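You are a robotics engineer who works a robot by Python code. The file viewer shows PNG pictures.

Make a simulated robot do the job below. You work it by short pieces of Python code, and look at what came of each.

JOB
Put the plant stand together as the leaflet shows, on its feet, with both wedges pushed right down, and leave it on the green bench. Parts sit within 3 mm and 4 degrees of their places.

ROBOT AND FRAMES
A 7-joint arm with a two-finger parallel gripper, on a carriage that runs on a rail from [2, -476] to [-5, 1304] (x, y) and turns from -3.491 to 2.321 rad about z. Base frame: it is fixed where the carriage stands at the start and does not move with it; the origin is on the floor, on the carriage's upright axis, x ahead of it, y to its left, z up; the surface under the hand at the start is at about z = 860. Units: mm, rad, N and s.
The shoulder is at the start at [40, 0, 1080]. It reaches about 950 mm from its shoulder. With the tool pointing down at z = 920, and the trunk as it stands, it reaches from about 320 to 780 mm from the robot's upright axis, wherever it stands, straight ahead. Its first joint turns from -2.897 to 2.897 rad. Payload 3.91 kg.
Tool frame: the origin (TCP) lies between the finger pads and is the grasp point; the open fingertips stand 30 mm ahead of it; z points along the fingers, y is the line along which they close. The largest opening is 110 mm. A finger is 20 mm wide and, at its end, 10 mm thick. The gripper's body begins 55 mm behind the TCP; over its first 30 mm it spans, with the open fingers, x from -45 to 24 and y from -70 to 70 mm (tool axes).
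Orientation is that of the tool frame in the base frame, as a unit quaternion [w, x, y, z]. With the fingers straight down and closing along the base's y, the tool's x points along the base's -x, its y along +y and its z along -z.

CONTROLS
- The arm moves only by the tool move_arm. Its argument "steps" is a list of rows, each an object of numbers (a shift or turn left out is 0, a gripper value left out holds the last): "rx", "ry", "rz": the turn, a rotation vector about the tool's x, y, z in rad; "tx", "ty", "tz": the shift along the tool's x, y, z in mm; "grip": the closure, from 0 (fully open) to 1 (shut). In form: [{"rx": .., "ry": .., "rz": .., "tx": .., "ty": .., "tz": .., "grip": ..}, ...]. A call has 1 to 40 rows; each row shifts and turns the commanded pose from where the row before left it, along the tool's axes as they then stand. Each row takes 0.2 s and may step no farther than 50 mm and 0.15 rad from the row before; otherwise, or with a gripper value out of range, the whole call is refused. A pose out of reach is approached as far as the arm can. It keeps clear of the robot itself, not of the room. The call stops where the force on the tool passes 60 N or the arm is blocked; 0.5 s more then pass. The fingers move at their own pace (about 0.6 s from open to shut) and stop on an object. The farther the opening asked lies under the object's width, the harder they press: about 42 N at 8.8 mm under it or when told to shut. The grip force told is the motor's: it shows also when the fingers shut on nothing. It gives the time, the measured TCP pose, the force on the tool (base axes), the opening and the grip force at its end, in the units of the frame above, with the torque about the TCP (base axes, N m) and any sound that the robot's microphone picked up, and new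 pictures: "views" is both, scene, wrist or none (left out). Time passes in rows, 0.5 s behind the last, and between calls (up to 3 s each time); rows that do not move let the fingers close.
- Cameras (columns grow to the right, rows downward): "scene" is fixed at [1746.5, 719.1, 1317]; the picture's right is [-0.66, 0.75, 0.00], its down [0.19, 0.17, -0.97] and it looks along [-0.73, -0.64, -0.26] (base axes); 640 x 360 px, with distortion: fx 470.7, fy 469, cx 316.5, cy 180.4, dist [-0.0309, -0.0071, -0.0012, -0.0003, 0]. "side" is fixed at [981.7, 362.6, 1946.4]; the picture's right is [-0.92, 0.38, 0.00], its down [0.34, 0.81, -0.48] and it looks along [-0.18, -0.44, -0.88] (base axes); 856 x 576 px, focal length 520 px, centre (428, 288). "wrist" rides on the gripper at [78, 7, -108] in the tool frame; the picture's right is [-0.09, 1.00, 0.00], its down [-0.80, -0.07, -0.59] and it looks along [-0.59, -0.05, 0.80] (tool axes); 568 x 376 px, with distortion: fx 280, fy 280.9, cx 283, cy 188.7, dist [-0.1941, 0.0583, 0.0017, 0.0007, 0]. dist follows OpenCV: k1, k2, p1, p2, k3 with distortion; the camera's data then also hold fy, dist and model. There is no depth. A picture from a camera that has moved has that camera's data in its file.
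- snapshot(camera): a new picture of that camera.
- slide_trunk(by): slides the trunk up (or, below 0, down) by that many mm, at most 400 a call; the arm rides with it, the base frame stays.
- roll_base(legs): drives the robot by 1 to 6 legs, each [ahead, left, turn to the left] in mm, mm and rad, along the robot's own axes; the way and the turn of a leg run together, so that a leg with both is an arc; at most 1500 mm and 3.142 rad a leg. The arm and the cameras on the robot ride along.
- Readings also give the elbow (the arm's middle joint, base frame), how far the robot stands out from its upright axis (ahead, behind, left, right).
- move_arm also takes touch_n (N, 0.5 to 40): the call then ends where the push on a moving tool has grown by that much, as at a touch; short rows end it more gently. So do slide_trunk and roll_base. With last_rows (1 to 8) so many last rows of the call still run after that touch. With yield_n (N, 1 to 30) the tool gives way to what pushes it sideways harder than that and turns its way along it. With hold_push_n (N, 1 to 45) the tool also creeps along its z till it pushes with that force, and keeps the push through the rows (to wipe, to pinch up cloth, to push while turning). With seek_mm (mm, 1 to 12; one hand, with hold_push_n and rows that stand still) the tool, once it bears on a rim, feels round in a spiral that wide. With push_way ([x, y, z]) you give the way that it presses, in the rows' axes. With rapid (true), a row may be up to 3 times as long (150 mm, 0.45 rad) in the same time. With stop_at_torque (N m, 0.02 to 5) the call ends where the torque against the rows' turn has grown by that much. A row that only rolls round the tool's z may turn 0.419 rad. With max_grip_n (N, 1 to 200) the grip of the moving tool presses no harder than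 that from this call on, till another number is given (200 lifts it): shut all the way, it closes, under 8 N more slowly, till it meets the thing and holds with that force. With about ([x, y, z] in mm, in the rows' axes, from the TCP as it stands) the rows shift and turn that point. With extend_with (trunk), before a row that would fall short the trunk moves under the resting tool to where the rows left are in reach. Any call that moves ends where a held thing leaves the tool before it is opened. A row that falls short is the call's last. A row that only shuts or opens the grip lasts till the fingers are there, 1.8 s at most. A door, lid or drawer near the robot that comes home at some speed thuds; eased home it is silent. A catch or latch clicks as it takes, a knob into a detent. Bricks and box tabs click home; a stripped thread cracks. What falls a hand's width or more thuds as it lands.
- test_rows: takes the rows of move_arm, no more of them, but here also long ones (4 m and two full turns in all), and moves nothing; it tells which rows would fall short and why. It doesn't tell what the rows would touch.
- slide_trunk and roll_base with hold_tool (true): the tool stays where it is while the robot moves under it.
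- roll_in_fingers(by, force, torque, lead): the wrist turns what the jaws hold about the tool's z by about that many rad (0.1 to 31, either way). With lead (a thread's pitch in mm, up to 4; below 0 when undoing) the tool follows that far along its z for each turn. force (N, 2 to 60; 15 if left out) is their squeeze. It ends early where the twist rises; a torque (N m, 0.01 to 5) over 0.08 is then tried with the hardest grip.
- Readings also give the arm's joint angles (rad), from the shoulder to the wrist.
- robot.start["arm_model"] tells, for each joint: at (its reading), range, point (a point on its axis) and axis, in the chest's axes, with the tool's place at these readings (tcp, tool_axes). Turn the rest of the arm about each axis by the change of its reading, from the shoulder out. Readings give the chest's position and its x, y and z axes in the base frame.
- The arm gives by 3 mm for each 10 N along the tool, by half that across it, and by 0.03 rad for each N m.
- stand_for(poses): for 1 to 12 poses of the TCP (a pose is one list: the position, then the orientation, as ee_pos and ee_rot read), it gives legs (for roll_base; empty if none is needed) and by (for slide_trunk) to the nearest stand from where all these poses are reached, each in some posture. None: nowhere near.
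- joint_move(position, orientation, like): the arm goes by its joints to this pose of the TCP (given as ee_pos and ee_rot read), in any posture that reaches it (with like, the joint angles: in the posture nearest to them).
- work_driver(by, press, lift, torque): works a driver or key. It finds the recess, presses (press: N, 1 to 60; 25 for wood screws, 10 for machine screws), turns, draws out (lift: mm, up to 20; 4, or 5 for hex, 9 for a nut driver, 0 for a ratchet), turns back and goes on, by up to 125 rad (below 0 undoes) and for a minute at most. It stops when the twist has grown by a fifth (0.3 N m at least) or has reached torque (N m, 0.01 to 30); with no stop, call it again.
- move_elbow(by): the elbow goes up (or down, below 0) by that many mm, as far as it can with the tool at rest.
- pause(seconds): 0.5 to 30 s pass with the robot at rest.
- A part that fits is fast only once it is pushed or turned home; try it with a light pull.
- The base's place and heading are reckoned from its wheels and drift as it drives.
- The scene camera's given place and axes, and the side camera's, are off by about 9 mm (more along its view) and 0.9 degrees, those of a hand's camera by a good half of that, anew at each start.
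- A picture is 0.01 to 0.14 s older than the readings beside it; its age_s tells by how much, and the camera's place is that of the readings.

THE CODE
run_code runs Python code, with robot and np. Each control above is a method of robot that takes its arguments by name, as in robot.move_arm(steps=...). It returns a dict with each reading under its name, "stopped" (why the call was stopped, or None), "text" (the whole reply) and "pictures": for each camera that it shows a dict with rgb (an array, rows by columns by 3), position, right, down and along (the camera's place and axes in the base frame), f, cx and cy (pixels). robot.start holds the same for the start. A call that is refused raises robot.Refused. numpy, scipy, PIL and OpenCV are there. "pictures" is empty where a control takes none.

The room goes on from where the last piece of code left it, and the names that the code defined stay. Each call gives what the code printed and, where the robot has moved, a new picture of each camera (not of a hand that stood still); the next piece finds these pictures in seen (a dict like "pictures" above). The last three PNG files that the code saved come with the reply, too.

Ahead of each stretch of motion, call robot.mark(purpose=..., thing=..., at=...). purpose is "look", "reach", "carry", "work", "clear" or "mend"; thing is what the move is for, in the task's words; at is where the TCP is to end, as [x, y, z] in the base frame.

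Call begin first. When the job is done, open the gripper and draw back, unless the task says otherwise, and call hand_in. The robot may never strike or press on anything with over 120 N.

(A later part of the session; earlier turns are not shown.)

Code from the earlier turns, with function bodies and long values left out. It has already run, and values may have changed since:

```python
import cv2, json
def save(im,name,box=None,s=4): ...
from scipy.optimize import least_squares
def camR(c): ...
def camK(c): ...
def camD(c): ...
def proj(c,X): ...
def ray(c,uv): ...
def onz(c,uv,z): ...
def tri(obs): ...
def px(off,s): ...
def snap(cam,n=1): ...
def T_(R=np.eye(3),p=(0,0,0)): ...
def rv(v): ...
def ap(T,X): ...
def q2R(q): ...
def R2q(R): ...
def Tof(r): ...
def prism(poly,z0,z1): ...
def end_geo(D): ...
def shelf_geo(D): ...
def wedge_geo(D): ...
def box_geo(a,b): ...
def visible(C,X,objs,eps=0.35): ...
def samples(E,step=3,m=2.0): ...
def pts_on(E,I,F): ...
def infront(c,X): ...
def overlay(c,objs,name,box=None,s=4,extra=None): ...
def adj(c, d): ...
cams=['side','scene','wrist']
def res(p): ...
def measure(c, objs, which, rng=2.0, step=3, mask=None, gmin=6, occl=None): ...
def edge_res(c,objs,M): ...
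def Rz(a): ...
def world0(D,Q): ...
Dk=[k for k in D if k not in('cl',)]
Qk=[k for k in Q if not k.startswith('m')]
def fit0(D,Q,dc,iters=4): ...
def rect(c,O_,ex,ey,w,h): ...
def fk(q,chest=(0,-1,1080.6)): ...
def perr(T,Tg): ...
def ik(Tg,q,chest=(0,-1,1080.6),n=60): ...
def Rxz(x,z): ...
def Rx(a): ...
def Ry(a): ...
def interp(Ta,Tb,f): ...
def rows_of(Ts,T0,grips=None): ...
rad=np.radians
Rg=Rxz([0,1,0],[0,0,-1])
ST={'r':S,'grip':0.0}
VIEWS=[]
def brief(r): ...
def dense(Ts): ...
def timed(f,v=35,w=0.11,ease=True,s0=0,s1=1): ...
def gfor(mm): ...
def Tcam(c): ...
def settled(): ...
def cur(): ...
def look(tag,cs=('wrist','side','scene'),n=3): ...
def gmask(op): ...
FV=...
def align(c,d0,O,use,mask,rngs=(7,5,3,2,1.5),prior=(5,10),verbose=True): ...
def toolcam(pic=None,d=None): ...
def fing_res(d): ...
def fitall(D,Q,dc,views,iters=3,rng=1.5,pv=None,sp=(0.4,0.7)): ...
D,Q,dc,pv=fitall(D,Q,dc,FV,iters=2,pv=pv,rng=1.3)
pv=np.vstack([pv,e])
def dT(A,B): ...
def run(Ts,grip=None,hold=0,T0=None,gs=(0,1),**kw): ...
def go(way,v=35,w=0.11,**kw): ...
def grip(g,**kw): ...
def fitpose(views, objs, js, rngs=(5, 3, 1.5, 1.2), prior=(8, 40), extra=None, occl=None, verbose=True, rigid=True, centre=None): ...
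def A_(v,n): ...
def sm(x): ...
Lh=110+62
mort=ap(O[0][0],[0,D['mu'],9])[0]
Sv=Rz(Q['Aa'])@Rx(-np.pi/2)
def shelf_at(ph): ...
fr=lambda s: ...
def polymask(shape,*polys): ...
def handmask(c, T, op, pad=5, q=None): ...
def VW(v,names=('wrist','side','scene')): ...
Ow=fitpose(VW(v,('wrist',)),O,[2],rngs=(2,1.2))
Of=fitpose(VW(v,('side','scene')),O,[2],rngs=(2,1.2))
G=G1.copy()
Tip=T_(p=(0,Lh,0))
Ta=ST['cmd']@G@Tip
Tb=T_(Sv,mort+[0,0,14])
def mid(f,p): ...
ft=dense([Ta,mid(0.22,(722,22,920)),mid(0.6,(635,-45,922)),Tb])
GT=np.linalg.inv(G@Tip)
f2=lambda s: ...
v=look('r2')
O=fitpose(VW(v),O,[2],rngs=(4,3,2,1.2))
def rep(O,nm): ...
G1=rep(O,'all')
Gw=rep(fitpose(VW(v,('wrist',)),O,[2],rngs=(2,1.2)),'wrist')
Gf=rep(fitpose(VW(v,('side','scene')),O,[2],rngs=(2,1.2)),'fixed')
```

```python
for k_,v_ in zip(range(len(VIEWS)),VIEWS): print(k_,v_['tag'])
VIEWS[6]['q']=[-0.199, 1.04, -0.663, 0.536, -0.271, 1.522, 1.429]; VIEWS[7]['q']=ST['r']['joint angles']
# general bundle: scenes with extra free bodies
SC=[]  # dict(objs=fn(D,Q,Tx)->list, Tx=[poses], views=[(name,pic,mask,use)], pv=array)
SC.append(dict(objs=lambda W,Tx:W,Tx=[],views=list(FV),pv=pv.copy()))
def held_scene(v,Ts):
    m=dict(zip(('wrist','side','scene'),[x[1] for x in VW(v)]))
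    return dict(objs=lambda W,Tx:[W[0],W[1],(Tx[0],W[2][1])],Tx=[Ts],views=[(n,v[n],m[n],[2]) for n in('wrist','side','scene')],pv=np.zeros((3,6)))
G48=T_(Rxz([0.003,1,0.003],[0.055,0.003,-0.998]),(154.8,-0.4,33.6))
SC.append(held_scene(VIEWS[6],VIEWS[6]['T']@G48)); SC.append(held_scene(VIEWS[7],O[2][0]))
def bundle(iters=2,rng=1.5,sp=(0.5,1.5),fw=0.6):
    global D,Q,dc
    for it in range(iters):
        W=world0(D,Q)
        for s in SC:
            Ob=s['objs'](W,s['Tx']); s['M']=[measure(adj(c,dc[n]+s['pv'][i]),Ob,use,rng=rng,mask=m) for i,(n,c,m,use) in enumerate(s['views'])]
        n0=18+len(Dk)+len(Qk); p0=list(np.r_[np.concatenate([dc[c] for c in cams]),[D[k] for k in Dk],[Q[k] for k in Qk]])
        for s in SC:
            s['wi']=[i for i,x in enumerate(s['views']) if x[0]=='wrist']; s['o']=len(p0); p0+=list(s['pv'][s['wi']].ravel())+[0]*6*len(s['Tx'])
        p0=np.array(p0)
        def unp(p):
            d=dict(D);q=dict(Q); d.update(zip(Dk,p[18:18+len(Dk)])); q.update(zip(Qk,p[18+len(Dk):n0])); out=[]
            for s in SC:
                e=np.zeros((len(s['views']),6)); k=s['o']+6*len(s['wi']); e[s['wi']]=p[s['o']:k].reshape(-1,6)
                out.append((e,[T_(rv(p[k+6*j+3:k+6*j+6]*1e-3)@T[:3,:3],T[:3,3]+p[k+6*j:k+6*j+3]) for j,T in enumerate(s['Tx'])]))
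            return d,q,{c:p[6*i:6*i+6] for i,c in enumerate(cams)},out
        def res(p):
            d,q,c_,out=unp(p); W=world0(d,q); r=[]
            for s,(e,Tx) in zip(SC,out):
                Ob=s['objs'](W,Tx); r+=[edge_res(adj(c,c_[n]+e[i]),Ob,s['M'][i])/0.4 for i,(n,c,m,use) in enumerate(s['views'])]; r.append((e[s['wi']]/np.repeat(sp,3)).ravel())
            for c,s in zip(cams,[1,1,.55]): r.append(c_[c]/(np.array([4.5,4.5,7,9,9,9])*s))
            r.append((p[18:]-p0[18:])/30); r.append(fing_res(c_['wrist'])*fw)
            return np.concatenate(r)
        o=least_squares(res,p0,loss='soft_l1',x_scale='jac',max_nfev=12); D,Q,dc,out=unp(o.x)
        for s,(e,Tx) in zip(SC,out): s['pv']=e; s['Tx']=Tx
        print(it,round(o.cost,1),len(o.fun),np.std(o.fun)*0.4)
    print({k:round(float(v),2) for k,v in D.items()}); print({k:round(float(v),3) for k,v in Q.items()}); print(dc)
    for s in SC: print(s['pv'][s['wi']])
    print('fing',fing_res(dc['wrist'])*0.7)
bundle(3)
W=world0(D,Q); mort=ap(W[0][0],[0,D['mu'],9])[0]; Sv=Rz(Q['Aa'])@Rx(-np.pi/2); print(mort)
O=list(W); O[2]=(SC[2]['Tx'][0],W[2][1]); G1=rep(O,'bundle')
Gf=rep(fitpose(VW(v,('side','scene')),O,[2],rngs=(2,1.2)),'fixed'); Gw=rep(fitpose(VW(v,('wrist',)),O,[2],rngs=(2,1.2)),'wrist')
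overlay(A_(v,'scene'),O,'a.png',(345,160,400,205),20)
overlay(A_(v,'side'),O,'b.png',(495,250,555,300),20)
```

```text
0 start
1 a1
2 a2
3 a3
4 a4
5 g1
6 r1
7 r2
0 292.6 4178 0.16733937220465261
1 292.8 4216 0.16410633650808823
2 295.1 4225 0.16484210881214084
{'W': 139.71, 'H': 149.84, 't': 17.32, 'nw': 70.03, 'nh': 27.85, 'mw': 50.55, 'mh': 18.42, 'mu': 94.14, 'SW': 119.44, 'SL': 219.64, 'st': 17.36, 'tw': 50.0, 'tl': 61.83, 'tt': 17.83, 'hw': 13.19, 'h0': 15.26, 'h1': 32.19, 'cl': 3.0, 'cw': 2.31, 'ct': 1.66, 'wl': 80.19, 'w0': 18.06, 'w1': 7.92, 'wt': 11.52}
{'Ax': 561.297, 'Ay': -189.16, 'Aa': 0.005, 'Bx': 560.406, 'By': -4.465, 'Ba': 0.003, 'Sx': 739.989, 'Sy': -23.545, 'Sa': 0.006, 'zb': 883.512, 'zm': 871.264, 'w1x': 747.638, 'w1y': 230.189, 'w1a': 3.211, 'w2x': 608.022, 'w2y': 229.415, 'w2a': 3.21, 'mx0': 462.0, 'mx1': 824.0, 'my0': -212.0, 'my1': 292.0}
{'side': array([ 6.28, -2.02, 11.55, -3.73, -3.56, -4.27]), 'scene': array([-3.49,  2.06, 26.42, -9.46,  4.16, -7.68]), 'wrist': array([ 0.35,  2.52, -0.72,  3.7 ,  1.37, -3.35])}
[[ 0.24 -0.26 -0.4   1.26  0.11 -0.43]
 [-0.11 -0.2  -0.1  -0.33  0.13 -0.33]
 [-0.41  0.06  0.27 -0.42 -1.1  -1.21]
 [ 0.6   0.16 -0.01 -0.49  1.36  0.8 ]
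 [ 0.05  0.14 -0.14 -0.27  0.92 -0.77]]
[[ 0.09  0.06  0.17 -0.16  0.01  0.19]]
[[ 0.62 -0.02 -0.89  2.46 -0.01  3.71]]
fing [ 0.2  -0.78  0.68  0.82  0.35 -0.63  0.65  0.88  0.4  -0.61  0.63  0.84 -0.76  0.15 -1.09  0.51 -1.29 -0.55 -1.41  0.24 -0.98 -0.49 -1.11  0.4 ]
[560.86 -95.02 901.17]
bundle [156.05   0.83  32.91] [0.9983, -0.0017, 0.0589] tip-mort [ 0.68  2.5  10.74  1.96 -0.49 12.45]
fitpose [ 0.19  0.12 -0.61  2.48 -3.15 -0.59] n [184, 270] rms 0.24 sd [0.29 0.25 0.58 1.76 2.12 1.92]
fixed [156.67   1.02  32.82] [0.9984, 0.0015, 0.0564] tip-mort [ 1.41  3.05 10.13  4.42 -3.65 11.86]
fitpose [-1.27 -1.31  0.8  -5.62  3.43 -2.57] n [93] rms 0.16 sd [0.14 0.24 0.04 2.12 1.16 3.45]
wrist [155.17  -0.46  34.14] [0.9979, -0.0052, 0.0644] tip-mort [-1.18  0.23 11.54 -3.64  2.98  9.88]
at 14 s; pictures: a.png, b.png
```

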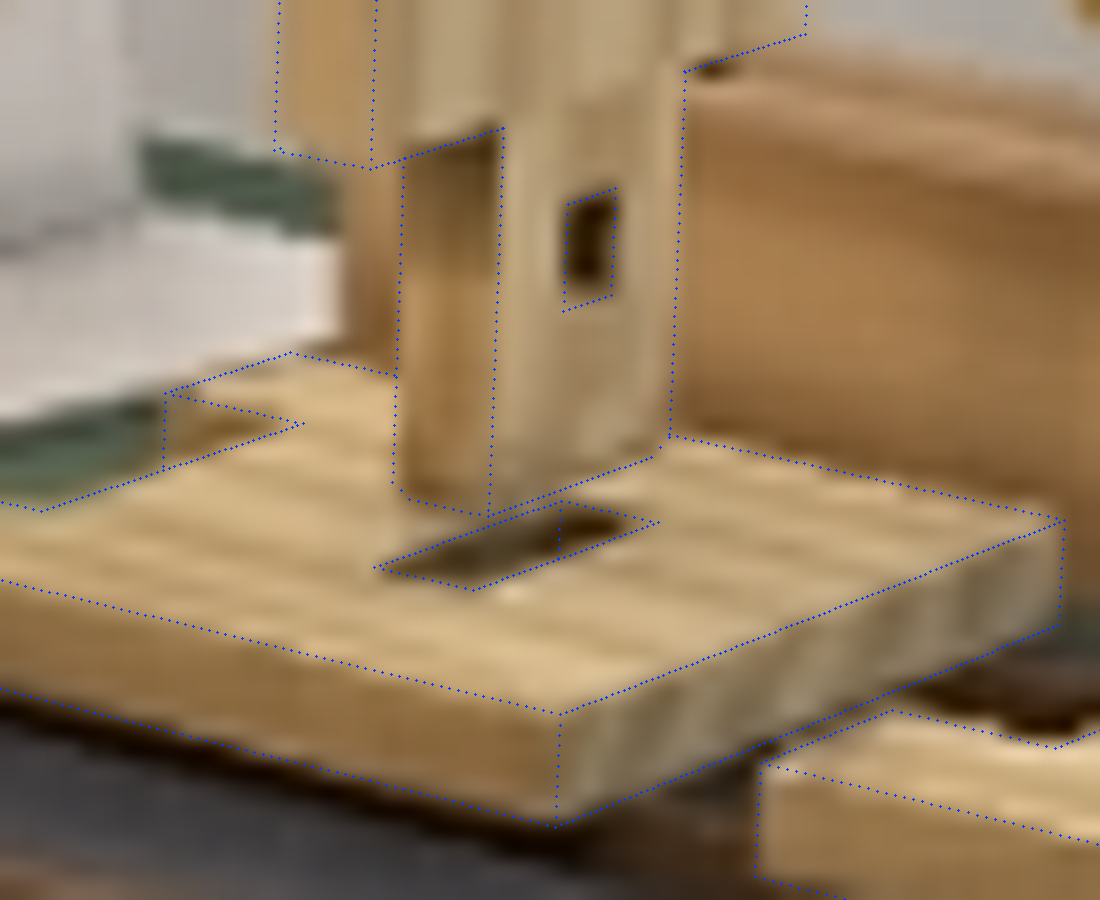

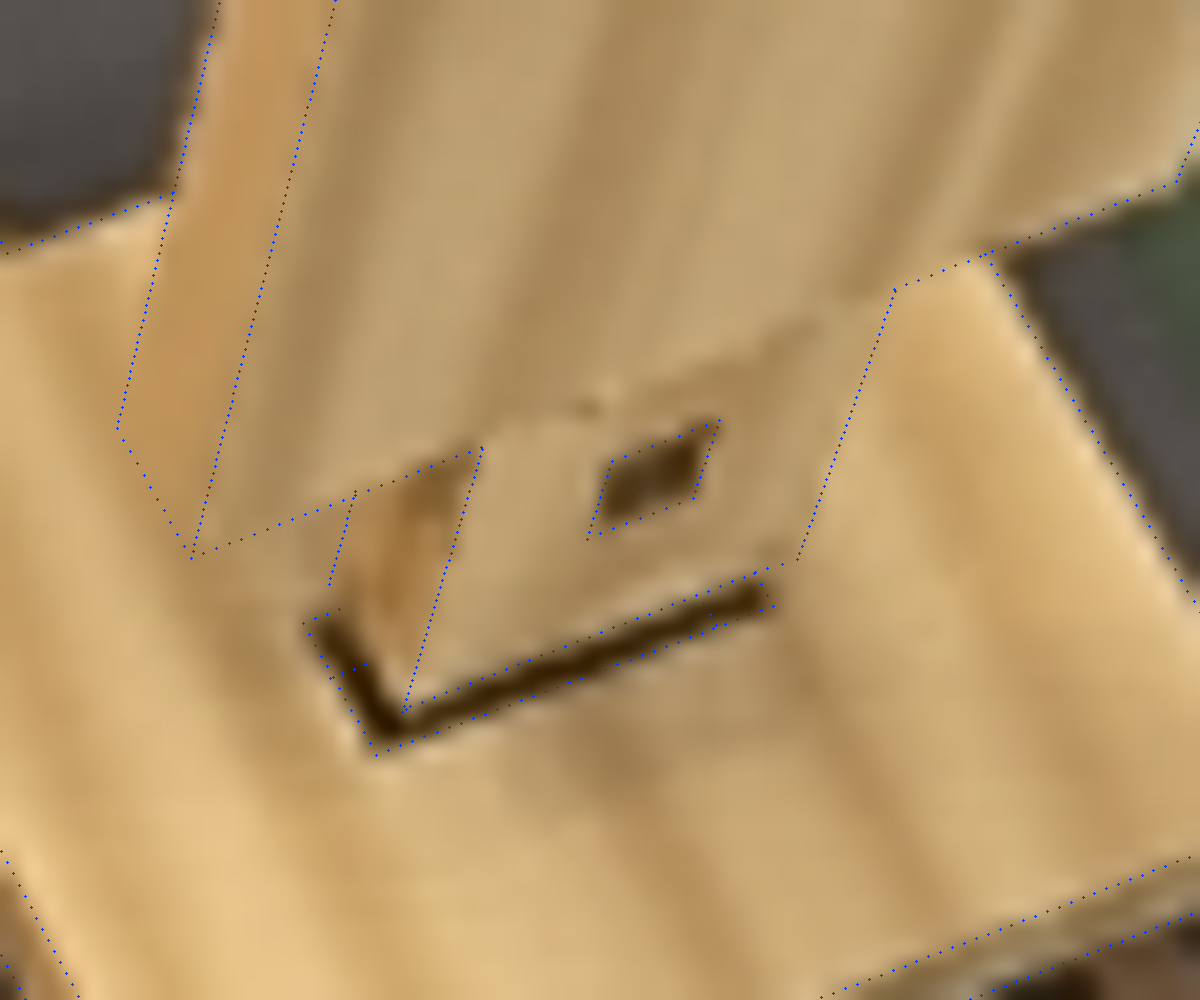

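```python
def corr(dp,dr=(0,0,0),about=None):
    C=ST['cmd']; a=C[:3,3] if about is None else np.array(about,float)
    return T_(p=a+np.array(dp,float))@T_(rv(np.array(dr)*1e-3))@T_(p=-a)@C
tipw=(O[2][0]@Tip)[:3,3]
r=go([corr((-0.6,-2.3,-7.5),(-1,0,-10),tipw)],v=5)
v=look('r3'); O[2]=(v['T']@G1,O[2][1])
O=fitpose(VW(v,('side','scene')),O,[2],rngs=(2,1.2)); Gf=rep(O,'fixed'); Gw=rep(fitpose(VW(v,('wrist',)),O,[2],rngs=(2,1.2)),'wrist')
print('by arm',dT(v['T']@G1@Tip,T_(Sv,mort)))
overlay(A_(v,'side'),O,'b.png',(495,250,555,300),16)
```

```text
t 14.8 pos [ 559.1  -71.4 1234.9] x [0.001, 0.053, -0.999] z [0.005, -0.999, -0.053] F [0.0, 1.0, -3.4] M [0.1, -0.02, 0.05] open 49.5 41.8 
  q [-0.991, 0.766, -1.127, 1.637, -0.897, 1.271, 1.925] elbow [219.2, 213.0, 1341.2] chest [0.0, -1.0, 1080.6] stopped None
  | joints allow a turn about the tool's z of: [2.269, -5.061]
  rows 3 settled [ 559.73  -72.31 1234.1 ] minus target [-0.96  0.21 -1.44 -1.96 -1.67  2.8 ]
fitpose [-0.22  0.93 -1.95 -0.63 -2.85 -2.12] n [191, 258] rms 0.23 sd [0.27 0.24 0.47 0.92 1.46 1.95]
fixed [158.04   0.61  32.08] [0.9982, 0.0011, 0.0595] tip-mort [ 1.01 -2.52  1.45 -7.91 -4.87  1.86]
fitpose [-0.11 -1.43  1.16  2.92 -1.96 -9.82] n [62] rms 0.14 sd [0.45 0.61 0.29 6.26 3.85 5.99]
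wrist [156.81   0.5   33.45] [0.9984, 0.003, 0.0567] tip-mort [ 1.23 -3.46  2.61 -5.02 -6.79 -7.98]
by arm [ 0.73 -3.34  3.39 -7.28 -2.03  3.99]
at 15 s; pictures: scene, wrist, side, b.png
```

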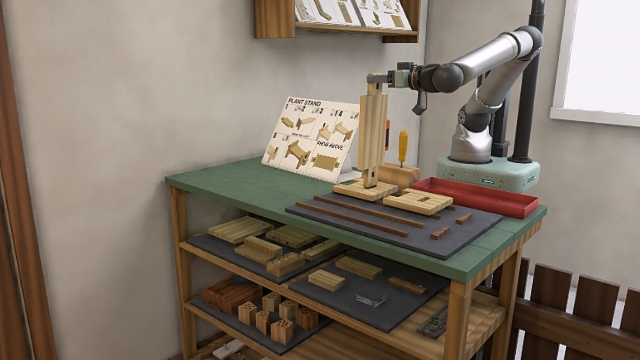

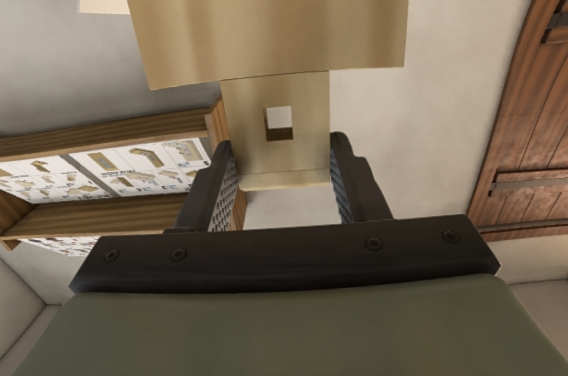

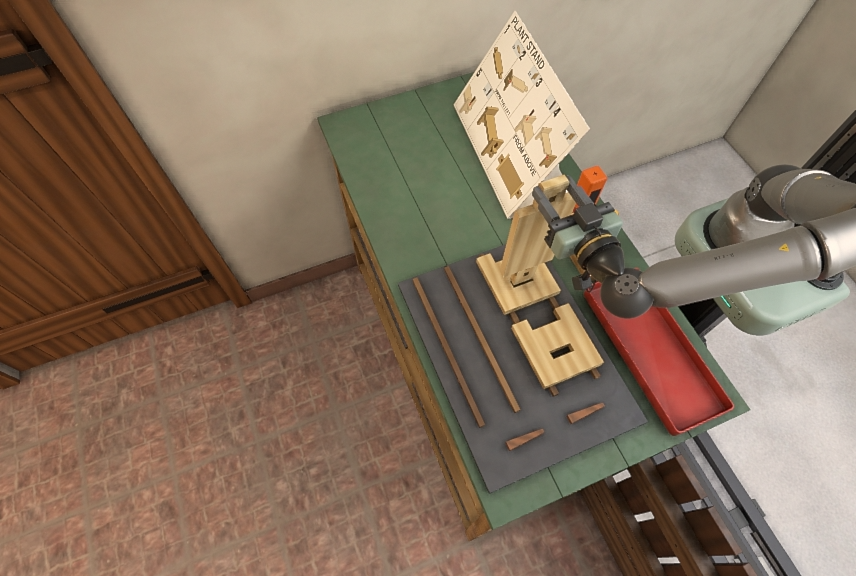

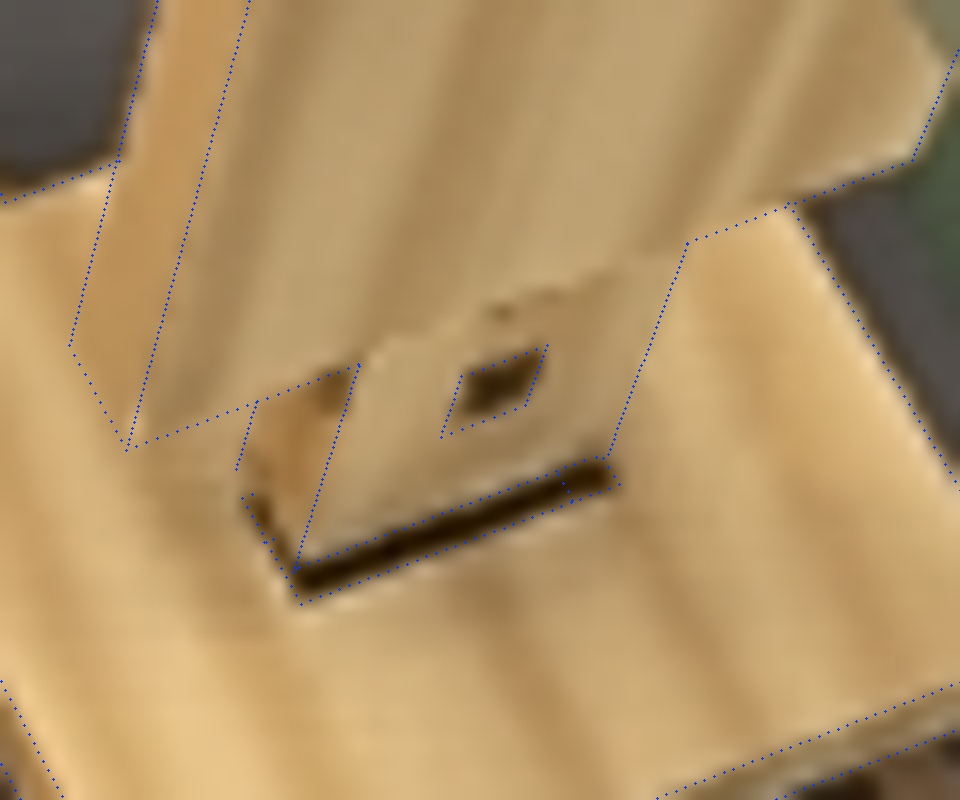

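```python
T1=corr((0,0.4,-0.5),(6.5,2.0,0))
Ts=[T1]+[T_(p=(0,0,-d))@T1 for d in (1,3,6,10,15,20,25,29,32,34)]
r=run(Ts,touch_n=5)
v=look('r4'); O[2]=(v['T']@G1,O[2][1])
O=fitpose(VW(v,('side','scene')),O,[2],rngs=(3,2,1.2)); Gf=rep(O,'fixed')
print('by arm',dT(v['T']@G1@Tip,T_(Sv,mort)))
overlay(A_(v,'side'),O,'b.png',(470,230,570,320),10)
```

```text
t 17.2 pos [ 560.4  -71.3 1201.1] x [-0.004, 0.056, -0.998] z [0.002, -0.998, -0.056] F [0.0, 0.2, 0.2] M [0.0, 0.03, 0.0] open 49.5 41.6 
  q [-0.976, 0.81, -1.1, 1.667, -0.873, 1.244, 1.974] elbow [229.7, 218.7, 1331.4] chest [-0.2, -0.9, 1080.6] stopped None
  | joints allow a turn about the tool's z of: [2.269, -5.061]
  rows 11 settled [ 561.35  -70.72 1200.46] minus target [ 0.66  1.4  -0.57  0.19  1.85  2.1 ]
fitpose [-0.35 -0.12  1.1  -8.26  4.24 -1.35] n [156, 235] rms 0.3 sd [0.32 0.28 0.52 1.81 2.32 2.18]
fixed [154.95   0.47  32.96] [0.9977, -0.006, 0.0671] tip-mort [ -0.57  -0.45 -29.35  -6.88   7.74   1.92]
by arm [  0.51   1.09 -30.46   1.37   3.49   3.29]
at 17 s; pictures: scene, wrist, side, b.png
```

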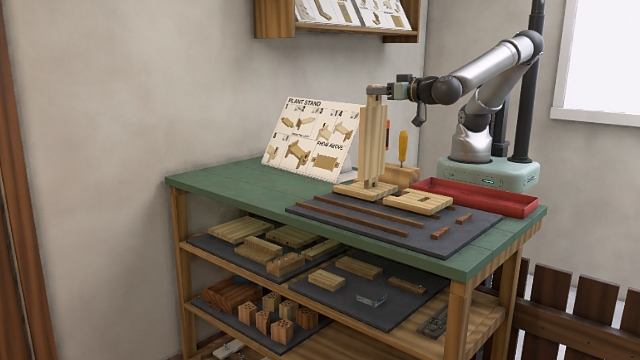

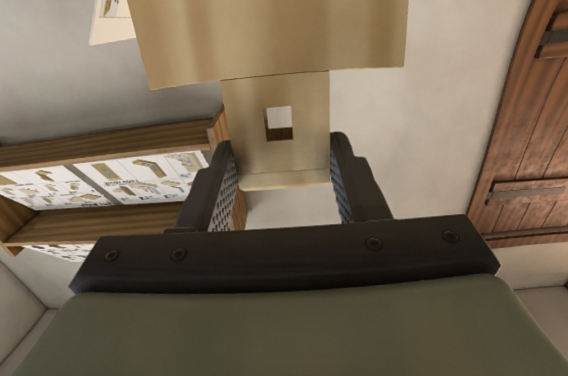

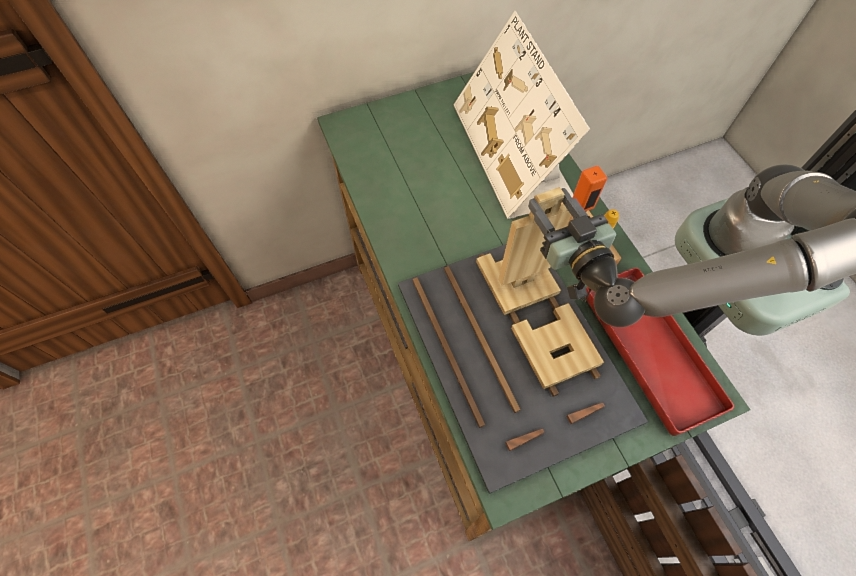

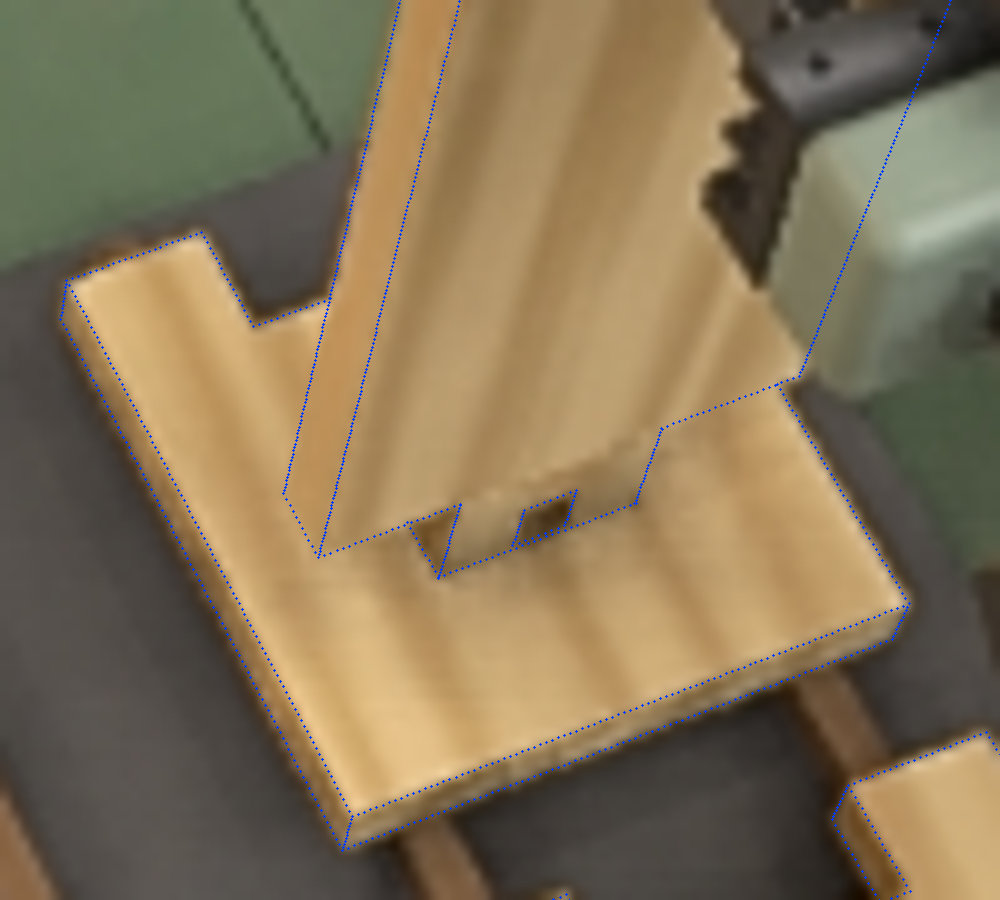

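```python
robot.mark(purpose='clear',thing='shelf board',at=[560,-25,1200])
r=grip(gfor(66))
v=look('rel1'); Os=fitpose(VW(v,('side','scene')),O,[2],rngs=(4,3,2,1.2)); print(dT(Os[2][0]@Tip,T_(Sv,mort)))
W=world0(D,Q)
foot=ap(W[1][0],[-52.5,14.3,0])[0]; Rg2=Rz(Q['Ba'])@Rg; print(foot)
C=ST['cmd']
way=[C@T_(p=(0,0,-40)),T_(Rx(-rad(62))@Rg2,(545,5,1150)),T_(Rx(-rad(25))@Rg2,(520,14,1050)),T_(Rg2,(foot[0],foot[1],965))]
f=dense([C]+way)
for s in np.linspace(0,1,10):
    T=f(s); X=ap(T,[(x,y,z) for x,z in[(-10,30),(10,30),(-45,-55),(-50,-205)] for y in(-45,45)]); print(T[:3,3],X[:,1].min().round())
print(robot.test_rows(steps=rows_of(timed(f),C))['text'])
```

```text
t 17.7 pos [ 561.1  -71.3 1201.2] x [0.003, 0.065, -0.998] z [0.003, -0.998, -0.065] F [0.6, -0.1, -0.1] M [-0.02, -0.01, -0.01] open 65.7 0.0 
  q [-0.976, 0.808, -1.1, 1.667, -0.869, 1.243, 1.979] elbow [230.8, 215.8, 1332.1] chest [-0.3, -1.0, 1080.6] stopped None
  | mean force: [-0.03, 0.21, -0.37]
  | joints allow a turn about the tool's z of: [2.269, -5.061]
fitpose [ 2.31  3.75  6.01 -6.65 -0.09  4.  ] n [179, 237] rms 0.28 sd [0.34 0.3  0.74 1.48 1.79 1.99]
[  1.76   2.15 -23.33 -13.55   7.65   5.89]
[507.86   9.67 892.17]
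[ 560.69  -72.12 1201.04] -103.0
[ 560.66  -33.51 1203.44] -64.0
[ 556.31  -11.42 1189.07] -43.0
[ 547.42    2.89 1158.68] -29.0
[ 539.86    8.08 1131.49] -22.0
[ 532.1    11.52 1103.13] -17.0
[ 524.65   13.56 1072.72] -11.0
[ 518.23   13.93 1040.05] -8.0
[ 512.69   12.6  1003.98] -21.0
[507.86   9.67 965.  ] -40.0
every row is in reach
at 18 s; pictures: scene, wrist, side
```

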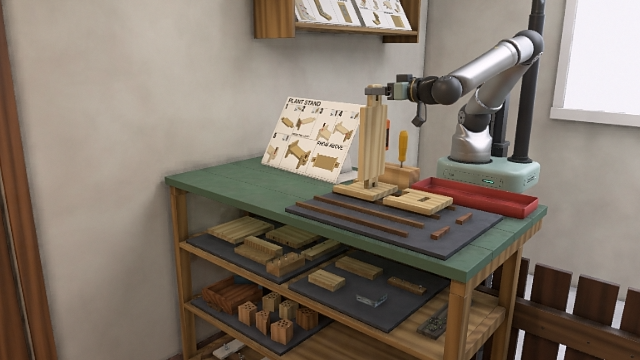

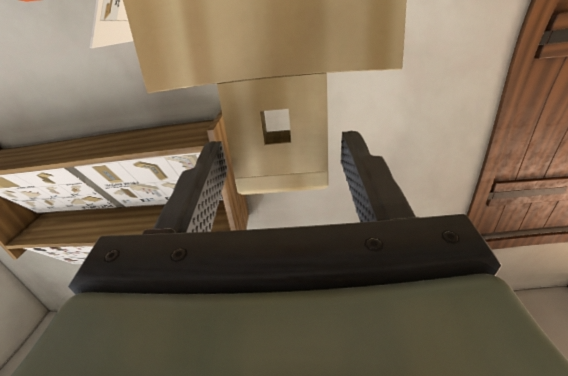

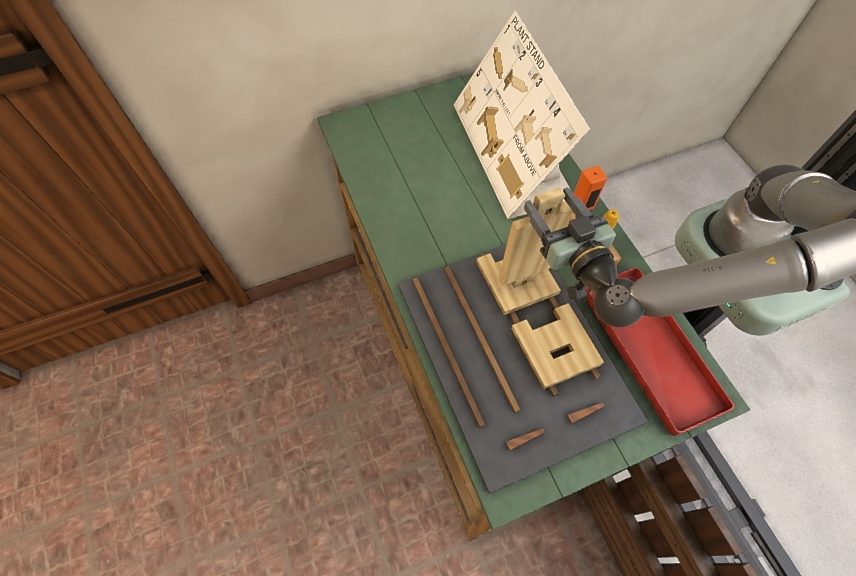

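```python
Top=T_(p=(0,-Lh,0))
def onmat(O): return (ap(O[2][0],[0,Lh,0])[0]-[mort[0],mort[1]+0.5,Q['zm']])/[1,1,0.7]
Ow=fitpose(VW(v,('wrist',)),O,[2],rngs=(5,3,2,1.2),extra=onmat); print(dT(Ow[2][0]@Tip,T_(Sv,mort)),'top',(Ow[2][0]@Top)[:3,3])
O=Ow; Stop_w=Ow[2][0].copy()
robot.mark(purpose='reach',thing='end board (by its foot)',at=[508,10,908])
r=run(timed(f,v=35,w=0.12),grip=gfor(58),gs=(0.3,0.9))
v=look('b1')
Ob=fitpose(VW(v,('wrist',)),O,[1],rngs=(3,2,1.2),prior=(3,3,2,1,1,20))
Oa=fitpose(VW(v),O,[0],rngs=(3,2,1.2),prior=(3,3,1,1,1,20))
Of=fitpose(VW(v,('side','scene')),O,[2],rngs=(2,1.2),extra=onmat); print(dT(Of[2][0]@Tip,T_(Sv,mort)),'top',(Of[2][0]@Top)[:3,3])
overlay(A_(v,'wrist'),O,'a.png',(100,0,500,240),3.5)
```

```text
fitpose [-1.94 -0.3   0.39 -3.02 -3.1   5.19] n [105] rms 0.21 sd [0.15 0.23 0.04 1.93 1.21 3.4 ]
[ -1.97  -1.27 -28.96  -9.93   4.62   7.09] top [ 560.47  -92.88 1216.19]
t 21.8 pos [507.3  11.1 967.3] x [-0.003, 1.0, -0.003] z [0.003, -0.003, -1.0] F [0.3, -0.9, -0.6] M [0.05, -0.04, -0.01] open 58.2 0.1 
  q [-0.419, 0.478, -0.483, 1.957, 0.307, 0.777, 1.326] elbow [238.0, 68.4, 1401.4] chest [-0.4, -0.9, 1080.6] stopped None
  | joints allow a turn about the tool's z of: [2.269, -5.585]
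  rows 16 settled [507.64  12.74 966.21] minus target [-0.22  3.07  1.21 -0.4  -2.99 -0.41]
fitpose [-0.57  2.15 -0.45 -0.39  0.39  2.12] n [126] rms 0.12 sd [0.04 0.05 0.1  1.01 1.01 0.76]
fitpose [-0.6   1.1  -0.42 -3.77 -0.04 -2.61] n [75, 179, 181] rms 0.35 sd [0.15 0.12 0.22 1.93 0.9  1.27]
fitpose [ 1.66  0.14 -1.    4.86 -3.09 -1.2 ] n [231, 231] rms 0.26 sd [0.23 0.21 0.41 1.42 1.64 1.89]
[  0.22  -0.3  -29.96  -5.08   1.52   5.88] top [ 561.6   -93.58 1215.2 ]
at 22 s; pictures: scene, wrist, side, a.png
```

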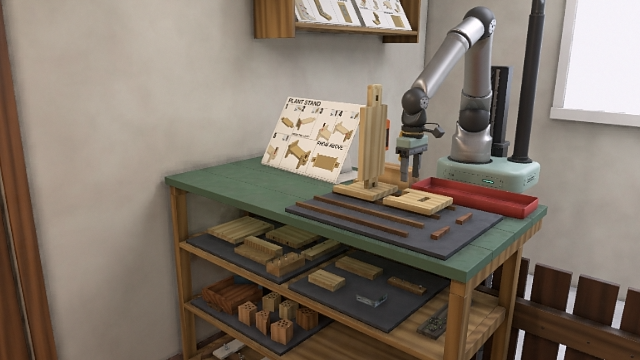

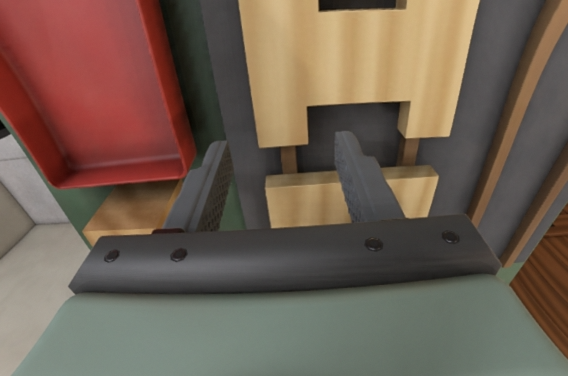

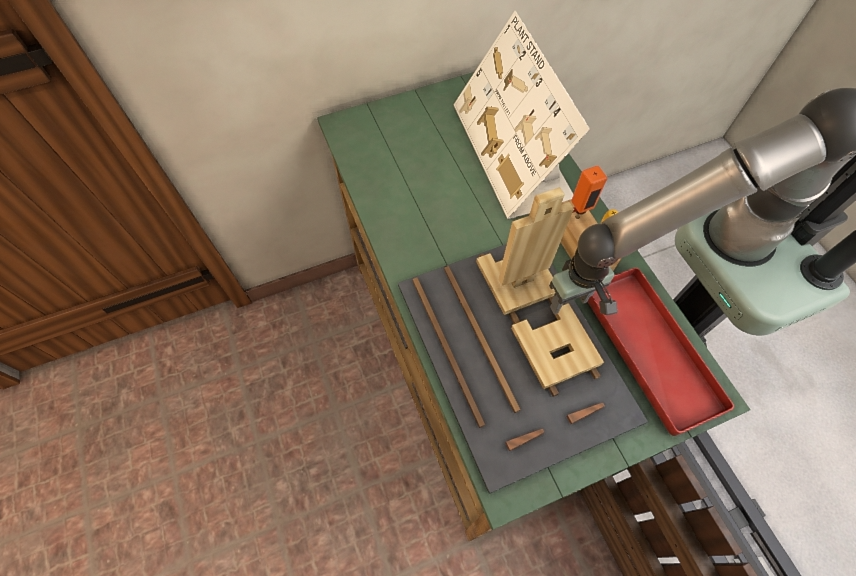

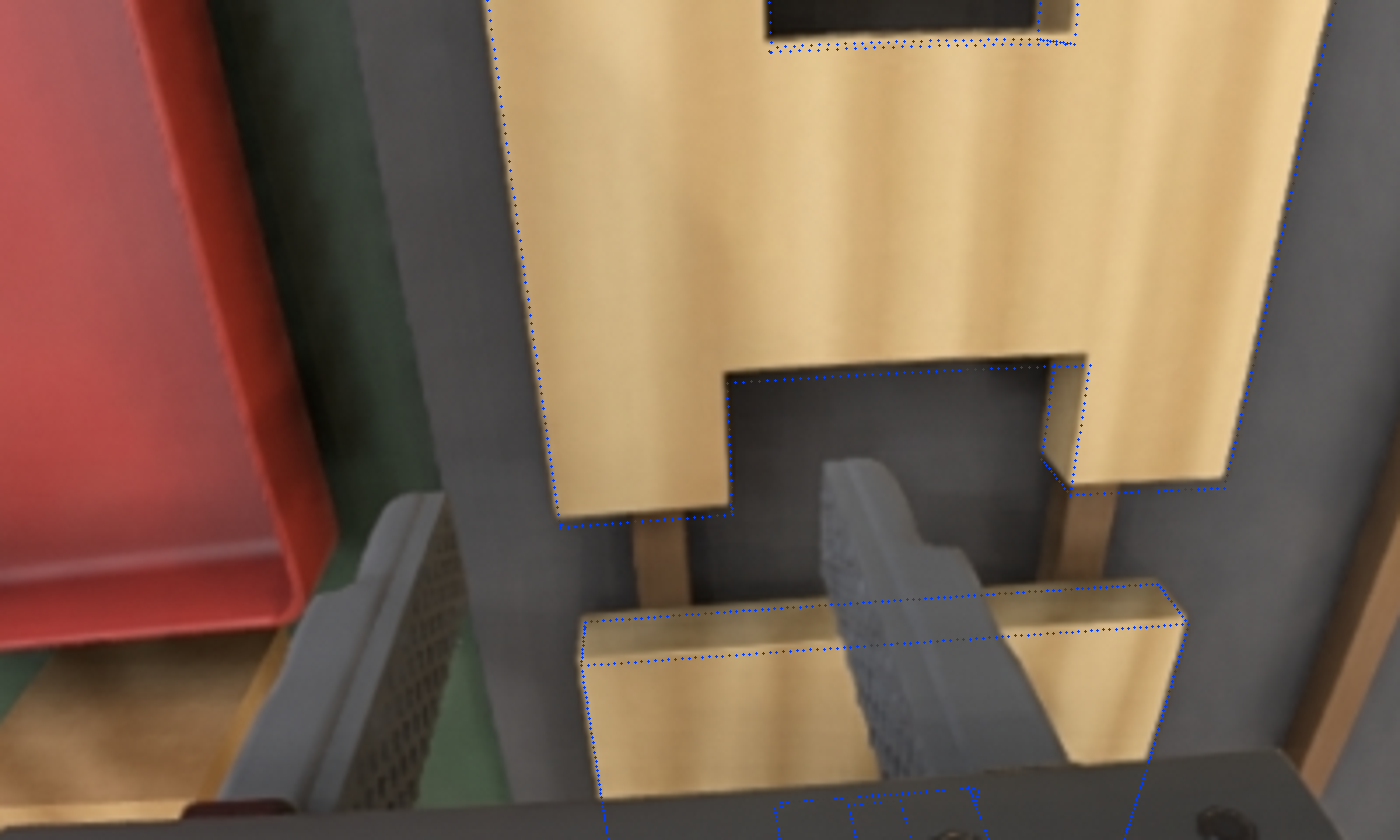

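```python
r=go([corr((-0.3,-0.5,-57))],v=18)
v=look('b2',cs=('wrist',))
Ob=fitpose(VW(v,('wrist',)),O,[1],rngs=(5,3,2,1.2),prior=(3,3,2,1,1,20))
GB=np.linalg.inv(v['T'])@Ob[1][0]; print('foot in tool',ap(GB,[-52.5,14,0]))
ft_=ap(GB,[-52.5,14,0])[0]
if abs(ft_[0])<3 and abs(ft_[1])<4: r=grip(1.0)
```

```text
t 23.2 pos [506.8   8.7 908.4] x [-0.003, 1.0, -0.001] z [0.001, -0.001, -1.0] F [-0.6, 0.2, -0.1] M [0.0, -0.02, 0.01] open 58.2 0.0 
  q [-0.365, 0.585, -0.422, 1.984, 0.38, 0.648, 1.265] elbow [265.5, 71.2, 1378.0] chest [-0.3, -1.0, 1080.6] stopped None
  | joints allow a turn about the tool's z of: [2.269, -5.585]
  rows 5 settled [507.35  10.01 907.12] minus target [-0.21  0.84 -0.88 -1.7  -2.54 -2.24]
fitpose [-0.13  0.69 -1.46  0.36 -2.26  2.43] n [142] rms 0.27 sd [0.04 0.03 0.06 0.87 1.07 0.72]
foot in tool [[-0.05  0.31 16.52]]
t 24.1 pos [507.2   9.2 908.6] x [-0.003, 1.0, -0.001] z [0.001, -0.001, -1.0] F [-0.4, 0.3, 1.0] M [0.15, -0.22, 0.12] open 34.3 41.2 
  q [-0.365, 0.583, -0.424, 1.984, 0.38, 0.649, 1.265] elbow [266.1, 70.2, 1378.3] chest [-0.3, -1.0, 1080.6] stopped None
  | mean force: [-0.33, -0.17, 0.27]
  | joints allow a turn about the tool's z of: [2.269, -5.585]
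at 24 s; pictures: scene, wrist, side
```

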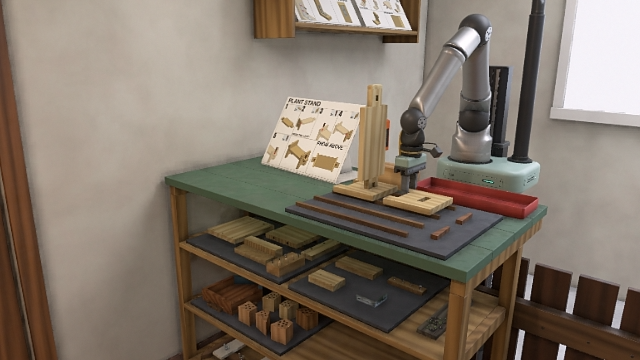

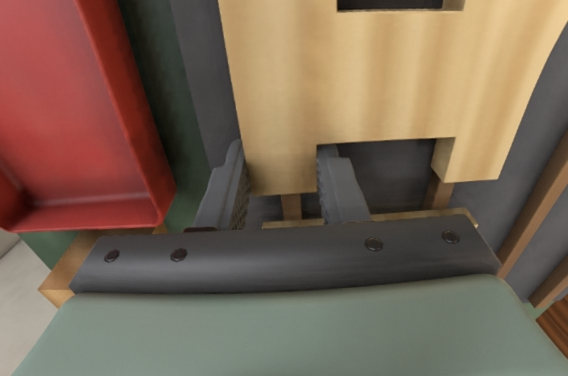

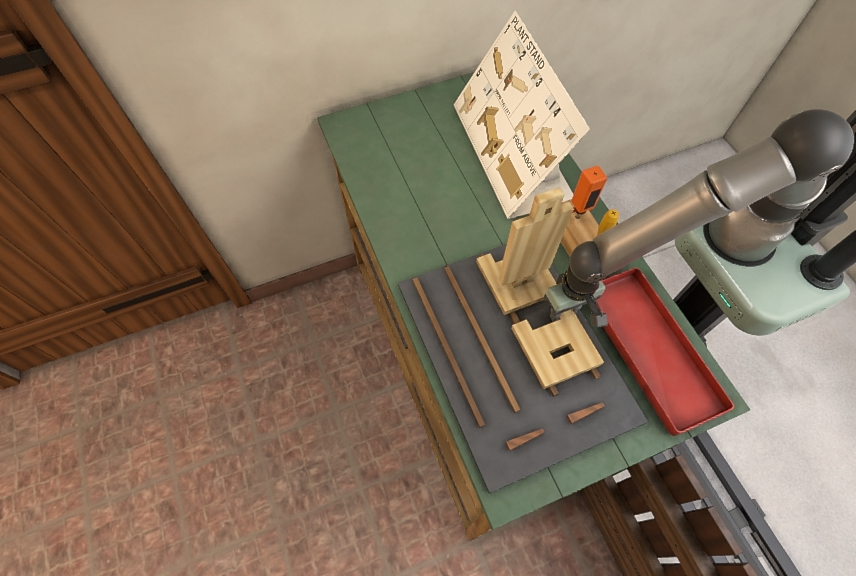

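```python
v=look('b3',cs=('wrist',))
Ob=fitpose(VW(v,('wrist',)),Ob,[1],rngs=(4,2,1.2),prior=(3,3,2,3,3,20)); GB=np.linalg.inv(v['T'])@Ob[1][0]; print(GB[:3,3],GB[:3,:3].round(3).tolist())
O[0]=Oa[0]
top=np.array([561.0,-93.3,1215.5]); RS=rv([-0.004,0.001,0])@Rz(Q['Aa']+0.005)
Mo=T_(p=(0,D['mu'],-9))   # mortise centre on the under face
Tt=T_(RS,top+[0,0,9])@np.linalg.inv(GB@Mo); print(Tt[:3,3])
C=ST['cmd']
def at(T,p): T=T.copy(); T[:3,3]=p; return T
way=[at(C,C[:3,3]+[0,0,60]),at(C,(508,8,1190)),at(Tt,(508,-15,1252)),at(Tt,(508,-60,1264)),at(Tt,(508.5,-130,1262)),Tt]
f=dense([C]+way)
for s in np.linspace(0,1,14): print(f(s)[:3,3])
robot.mark(purpose='carry',thing='first end board',at=[float(x) for x in Tt[:3,3]-[0,0,71]])
r=run(timed(f,v=35,w=0.1))
v=look('b4'); O[1]=(v['T']@GB,O[1][1])
O=fitpose(VW(v,('wrist',)),O,[1],rngs=(4,2,1.2)); GB=np.linalg.inv(v['T'])@O[1][0]; print(GB[:3,3],GB[:3,:3].round(3).tolist())
print('mortise-top',dT(O[1][0]@Mo,T_(RS,top)))
overlay(A_(v,'wrist'),O,'a.png',(300,0,500,60),7)
overlay(A_(v,'side'),O,'b.png',(490,130,610,260),9)
overlay(A_(v,'scene'),O,'c.png',(330,50,420,130),12)
```

```text
fitpose [-0.66 -0.33  0.66  2.64 -0.8   3.16] n [126] rms 0.23 sd [0.05 0.03 0.07 1.26 1.14 0.72]
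[-13.73  52.93  17.19] [[0.007, 1.0, -0.003], [1.0, -0.007, -0.002], [-0.002, -0.003, -1.0]]
[ 508.99 -173.71 1251.1 ]
[507.56   9.17 908.  ]
[507.56   9.17 947.21]
[507.57   9.16 986.48]
[ 507.63    9.11 1026.06]
[ 507.74    8.99 1065.76]
[ 507.85    8.79 1105.29]
[ 507.95    8.5  1144.38]
[ 508.      8.09 1182.76]
[ 508.      1.26 1224.26]
[ 508.    -17.93 1253.87]
[ 508.    -57.43 1263.95]
[ 508.19  -96.63 1263.43]
[ 508.55 -135.73 1261.47]
[ 508.99 -173.71 1251.1 ]
t 27.9 pos [ 509.1 -173.2 1252.4] x [-0.003, 1.0, -0.007] z [-0.001, -0.007, -1.0] F [-1.0, 0.0, -1.8] M [-0.12, 0.07, 0.01] open 34.3 41.8 
  q [-0.129, 0.319, -0.653, 1.344, 0.183, 1.539, 1.061] elbow [189.2, -6.5, 1431.5] chest [-0.2, -1.0, 1080.6] stopped None
  | joints allow a turn about the tool's z of: [2.443, -4.189]
  rows 16 settled [ 507.8  -173.6  1252.24] minus target [-1.19  0.11  1.14  1.48  0.42 -0.27]
fitpose [ 0.04  0.05 -0.03 -1.38 -1.85  1.38] n [113] rms 0.26 sd [0.06 0.04 0.09 1.53 1.56 0.93]
[-13.68  52.97  17.22] [[0.008, 1.0, -0.001], [1.0, -0.008, -0.003], [-0.003, -0.001, -1.0]]
mortise-top [-1.25  0.17 10.07  0.1  -1.43  1.11]
at 28 s; pictures: scene, wrist, side, a.png, b.png, c.png
```

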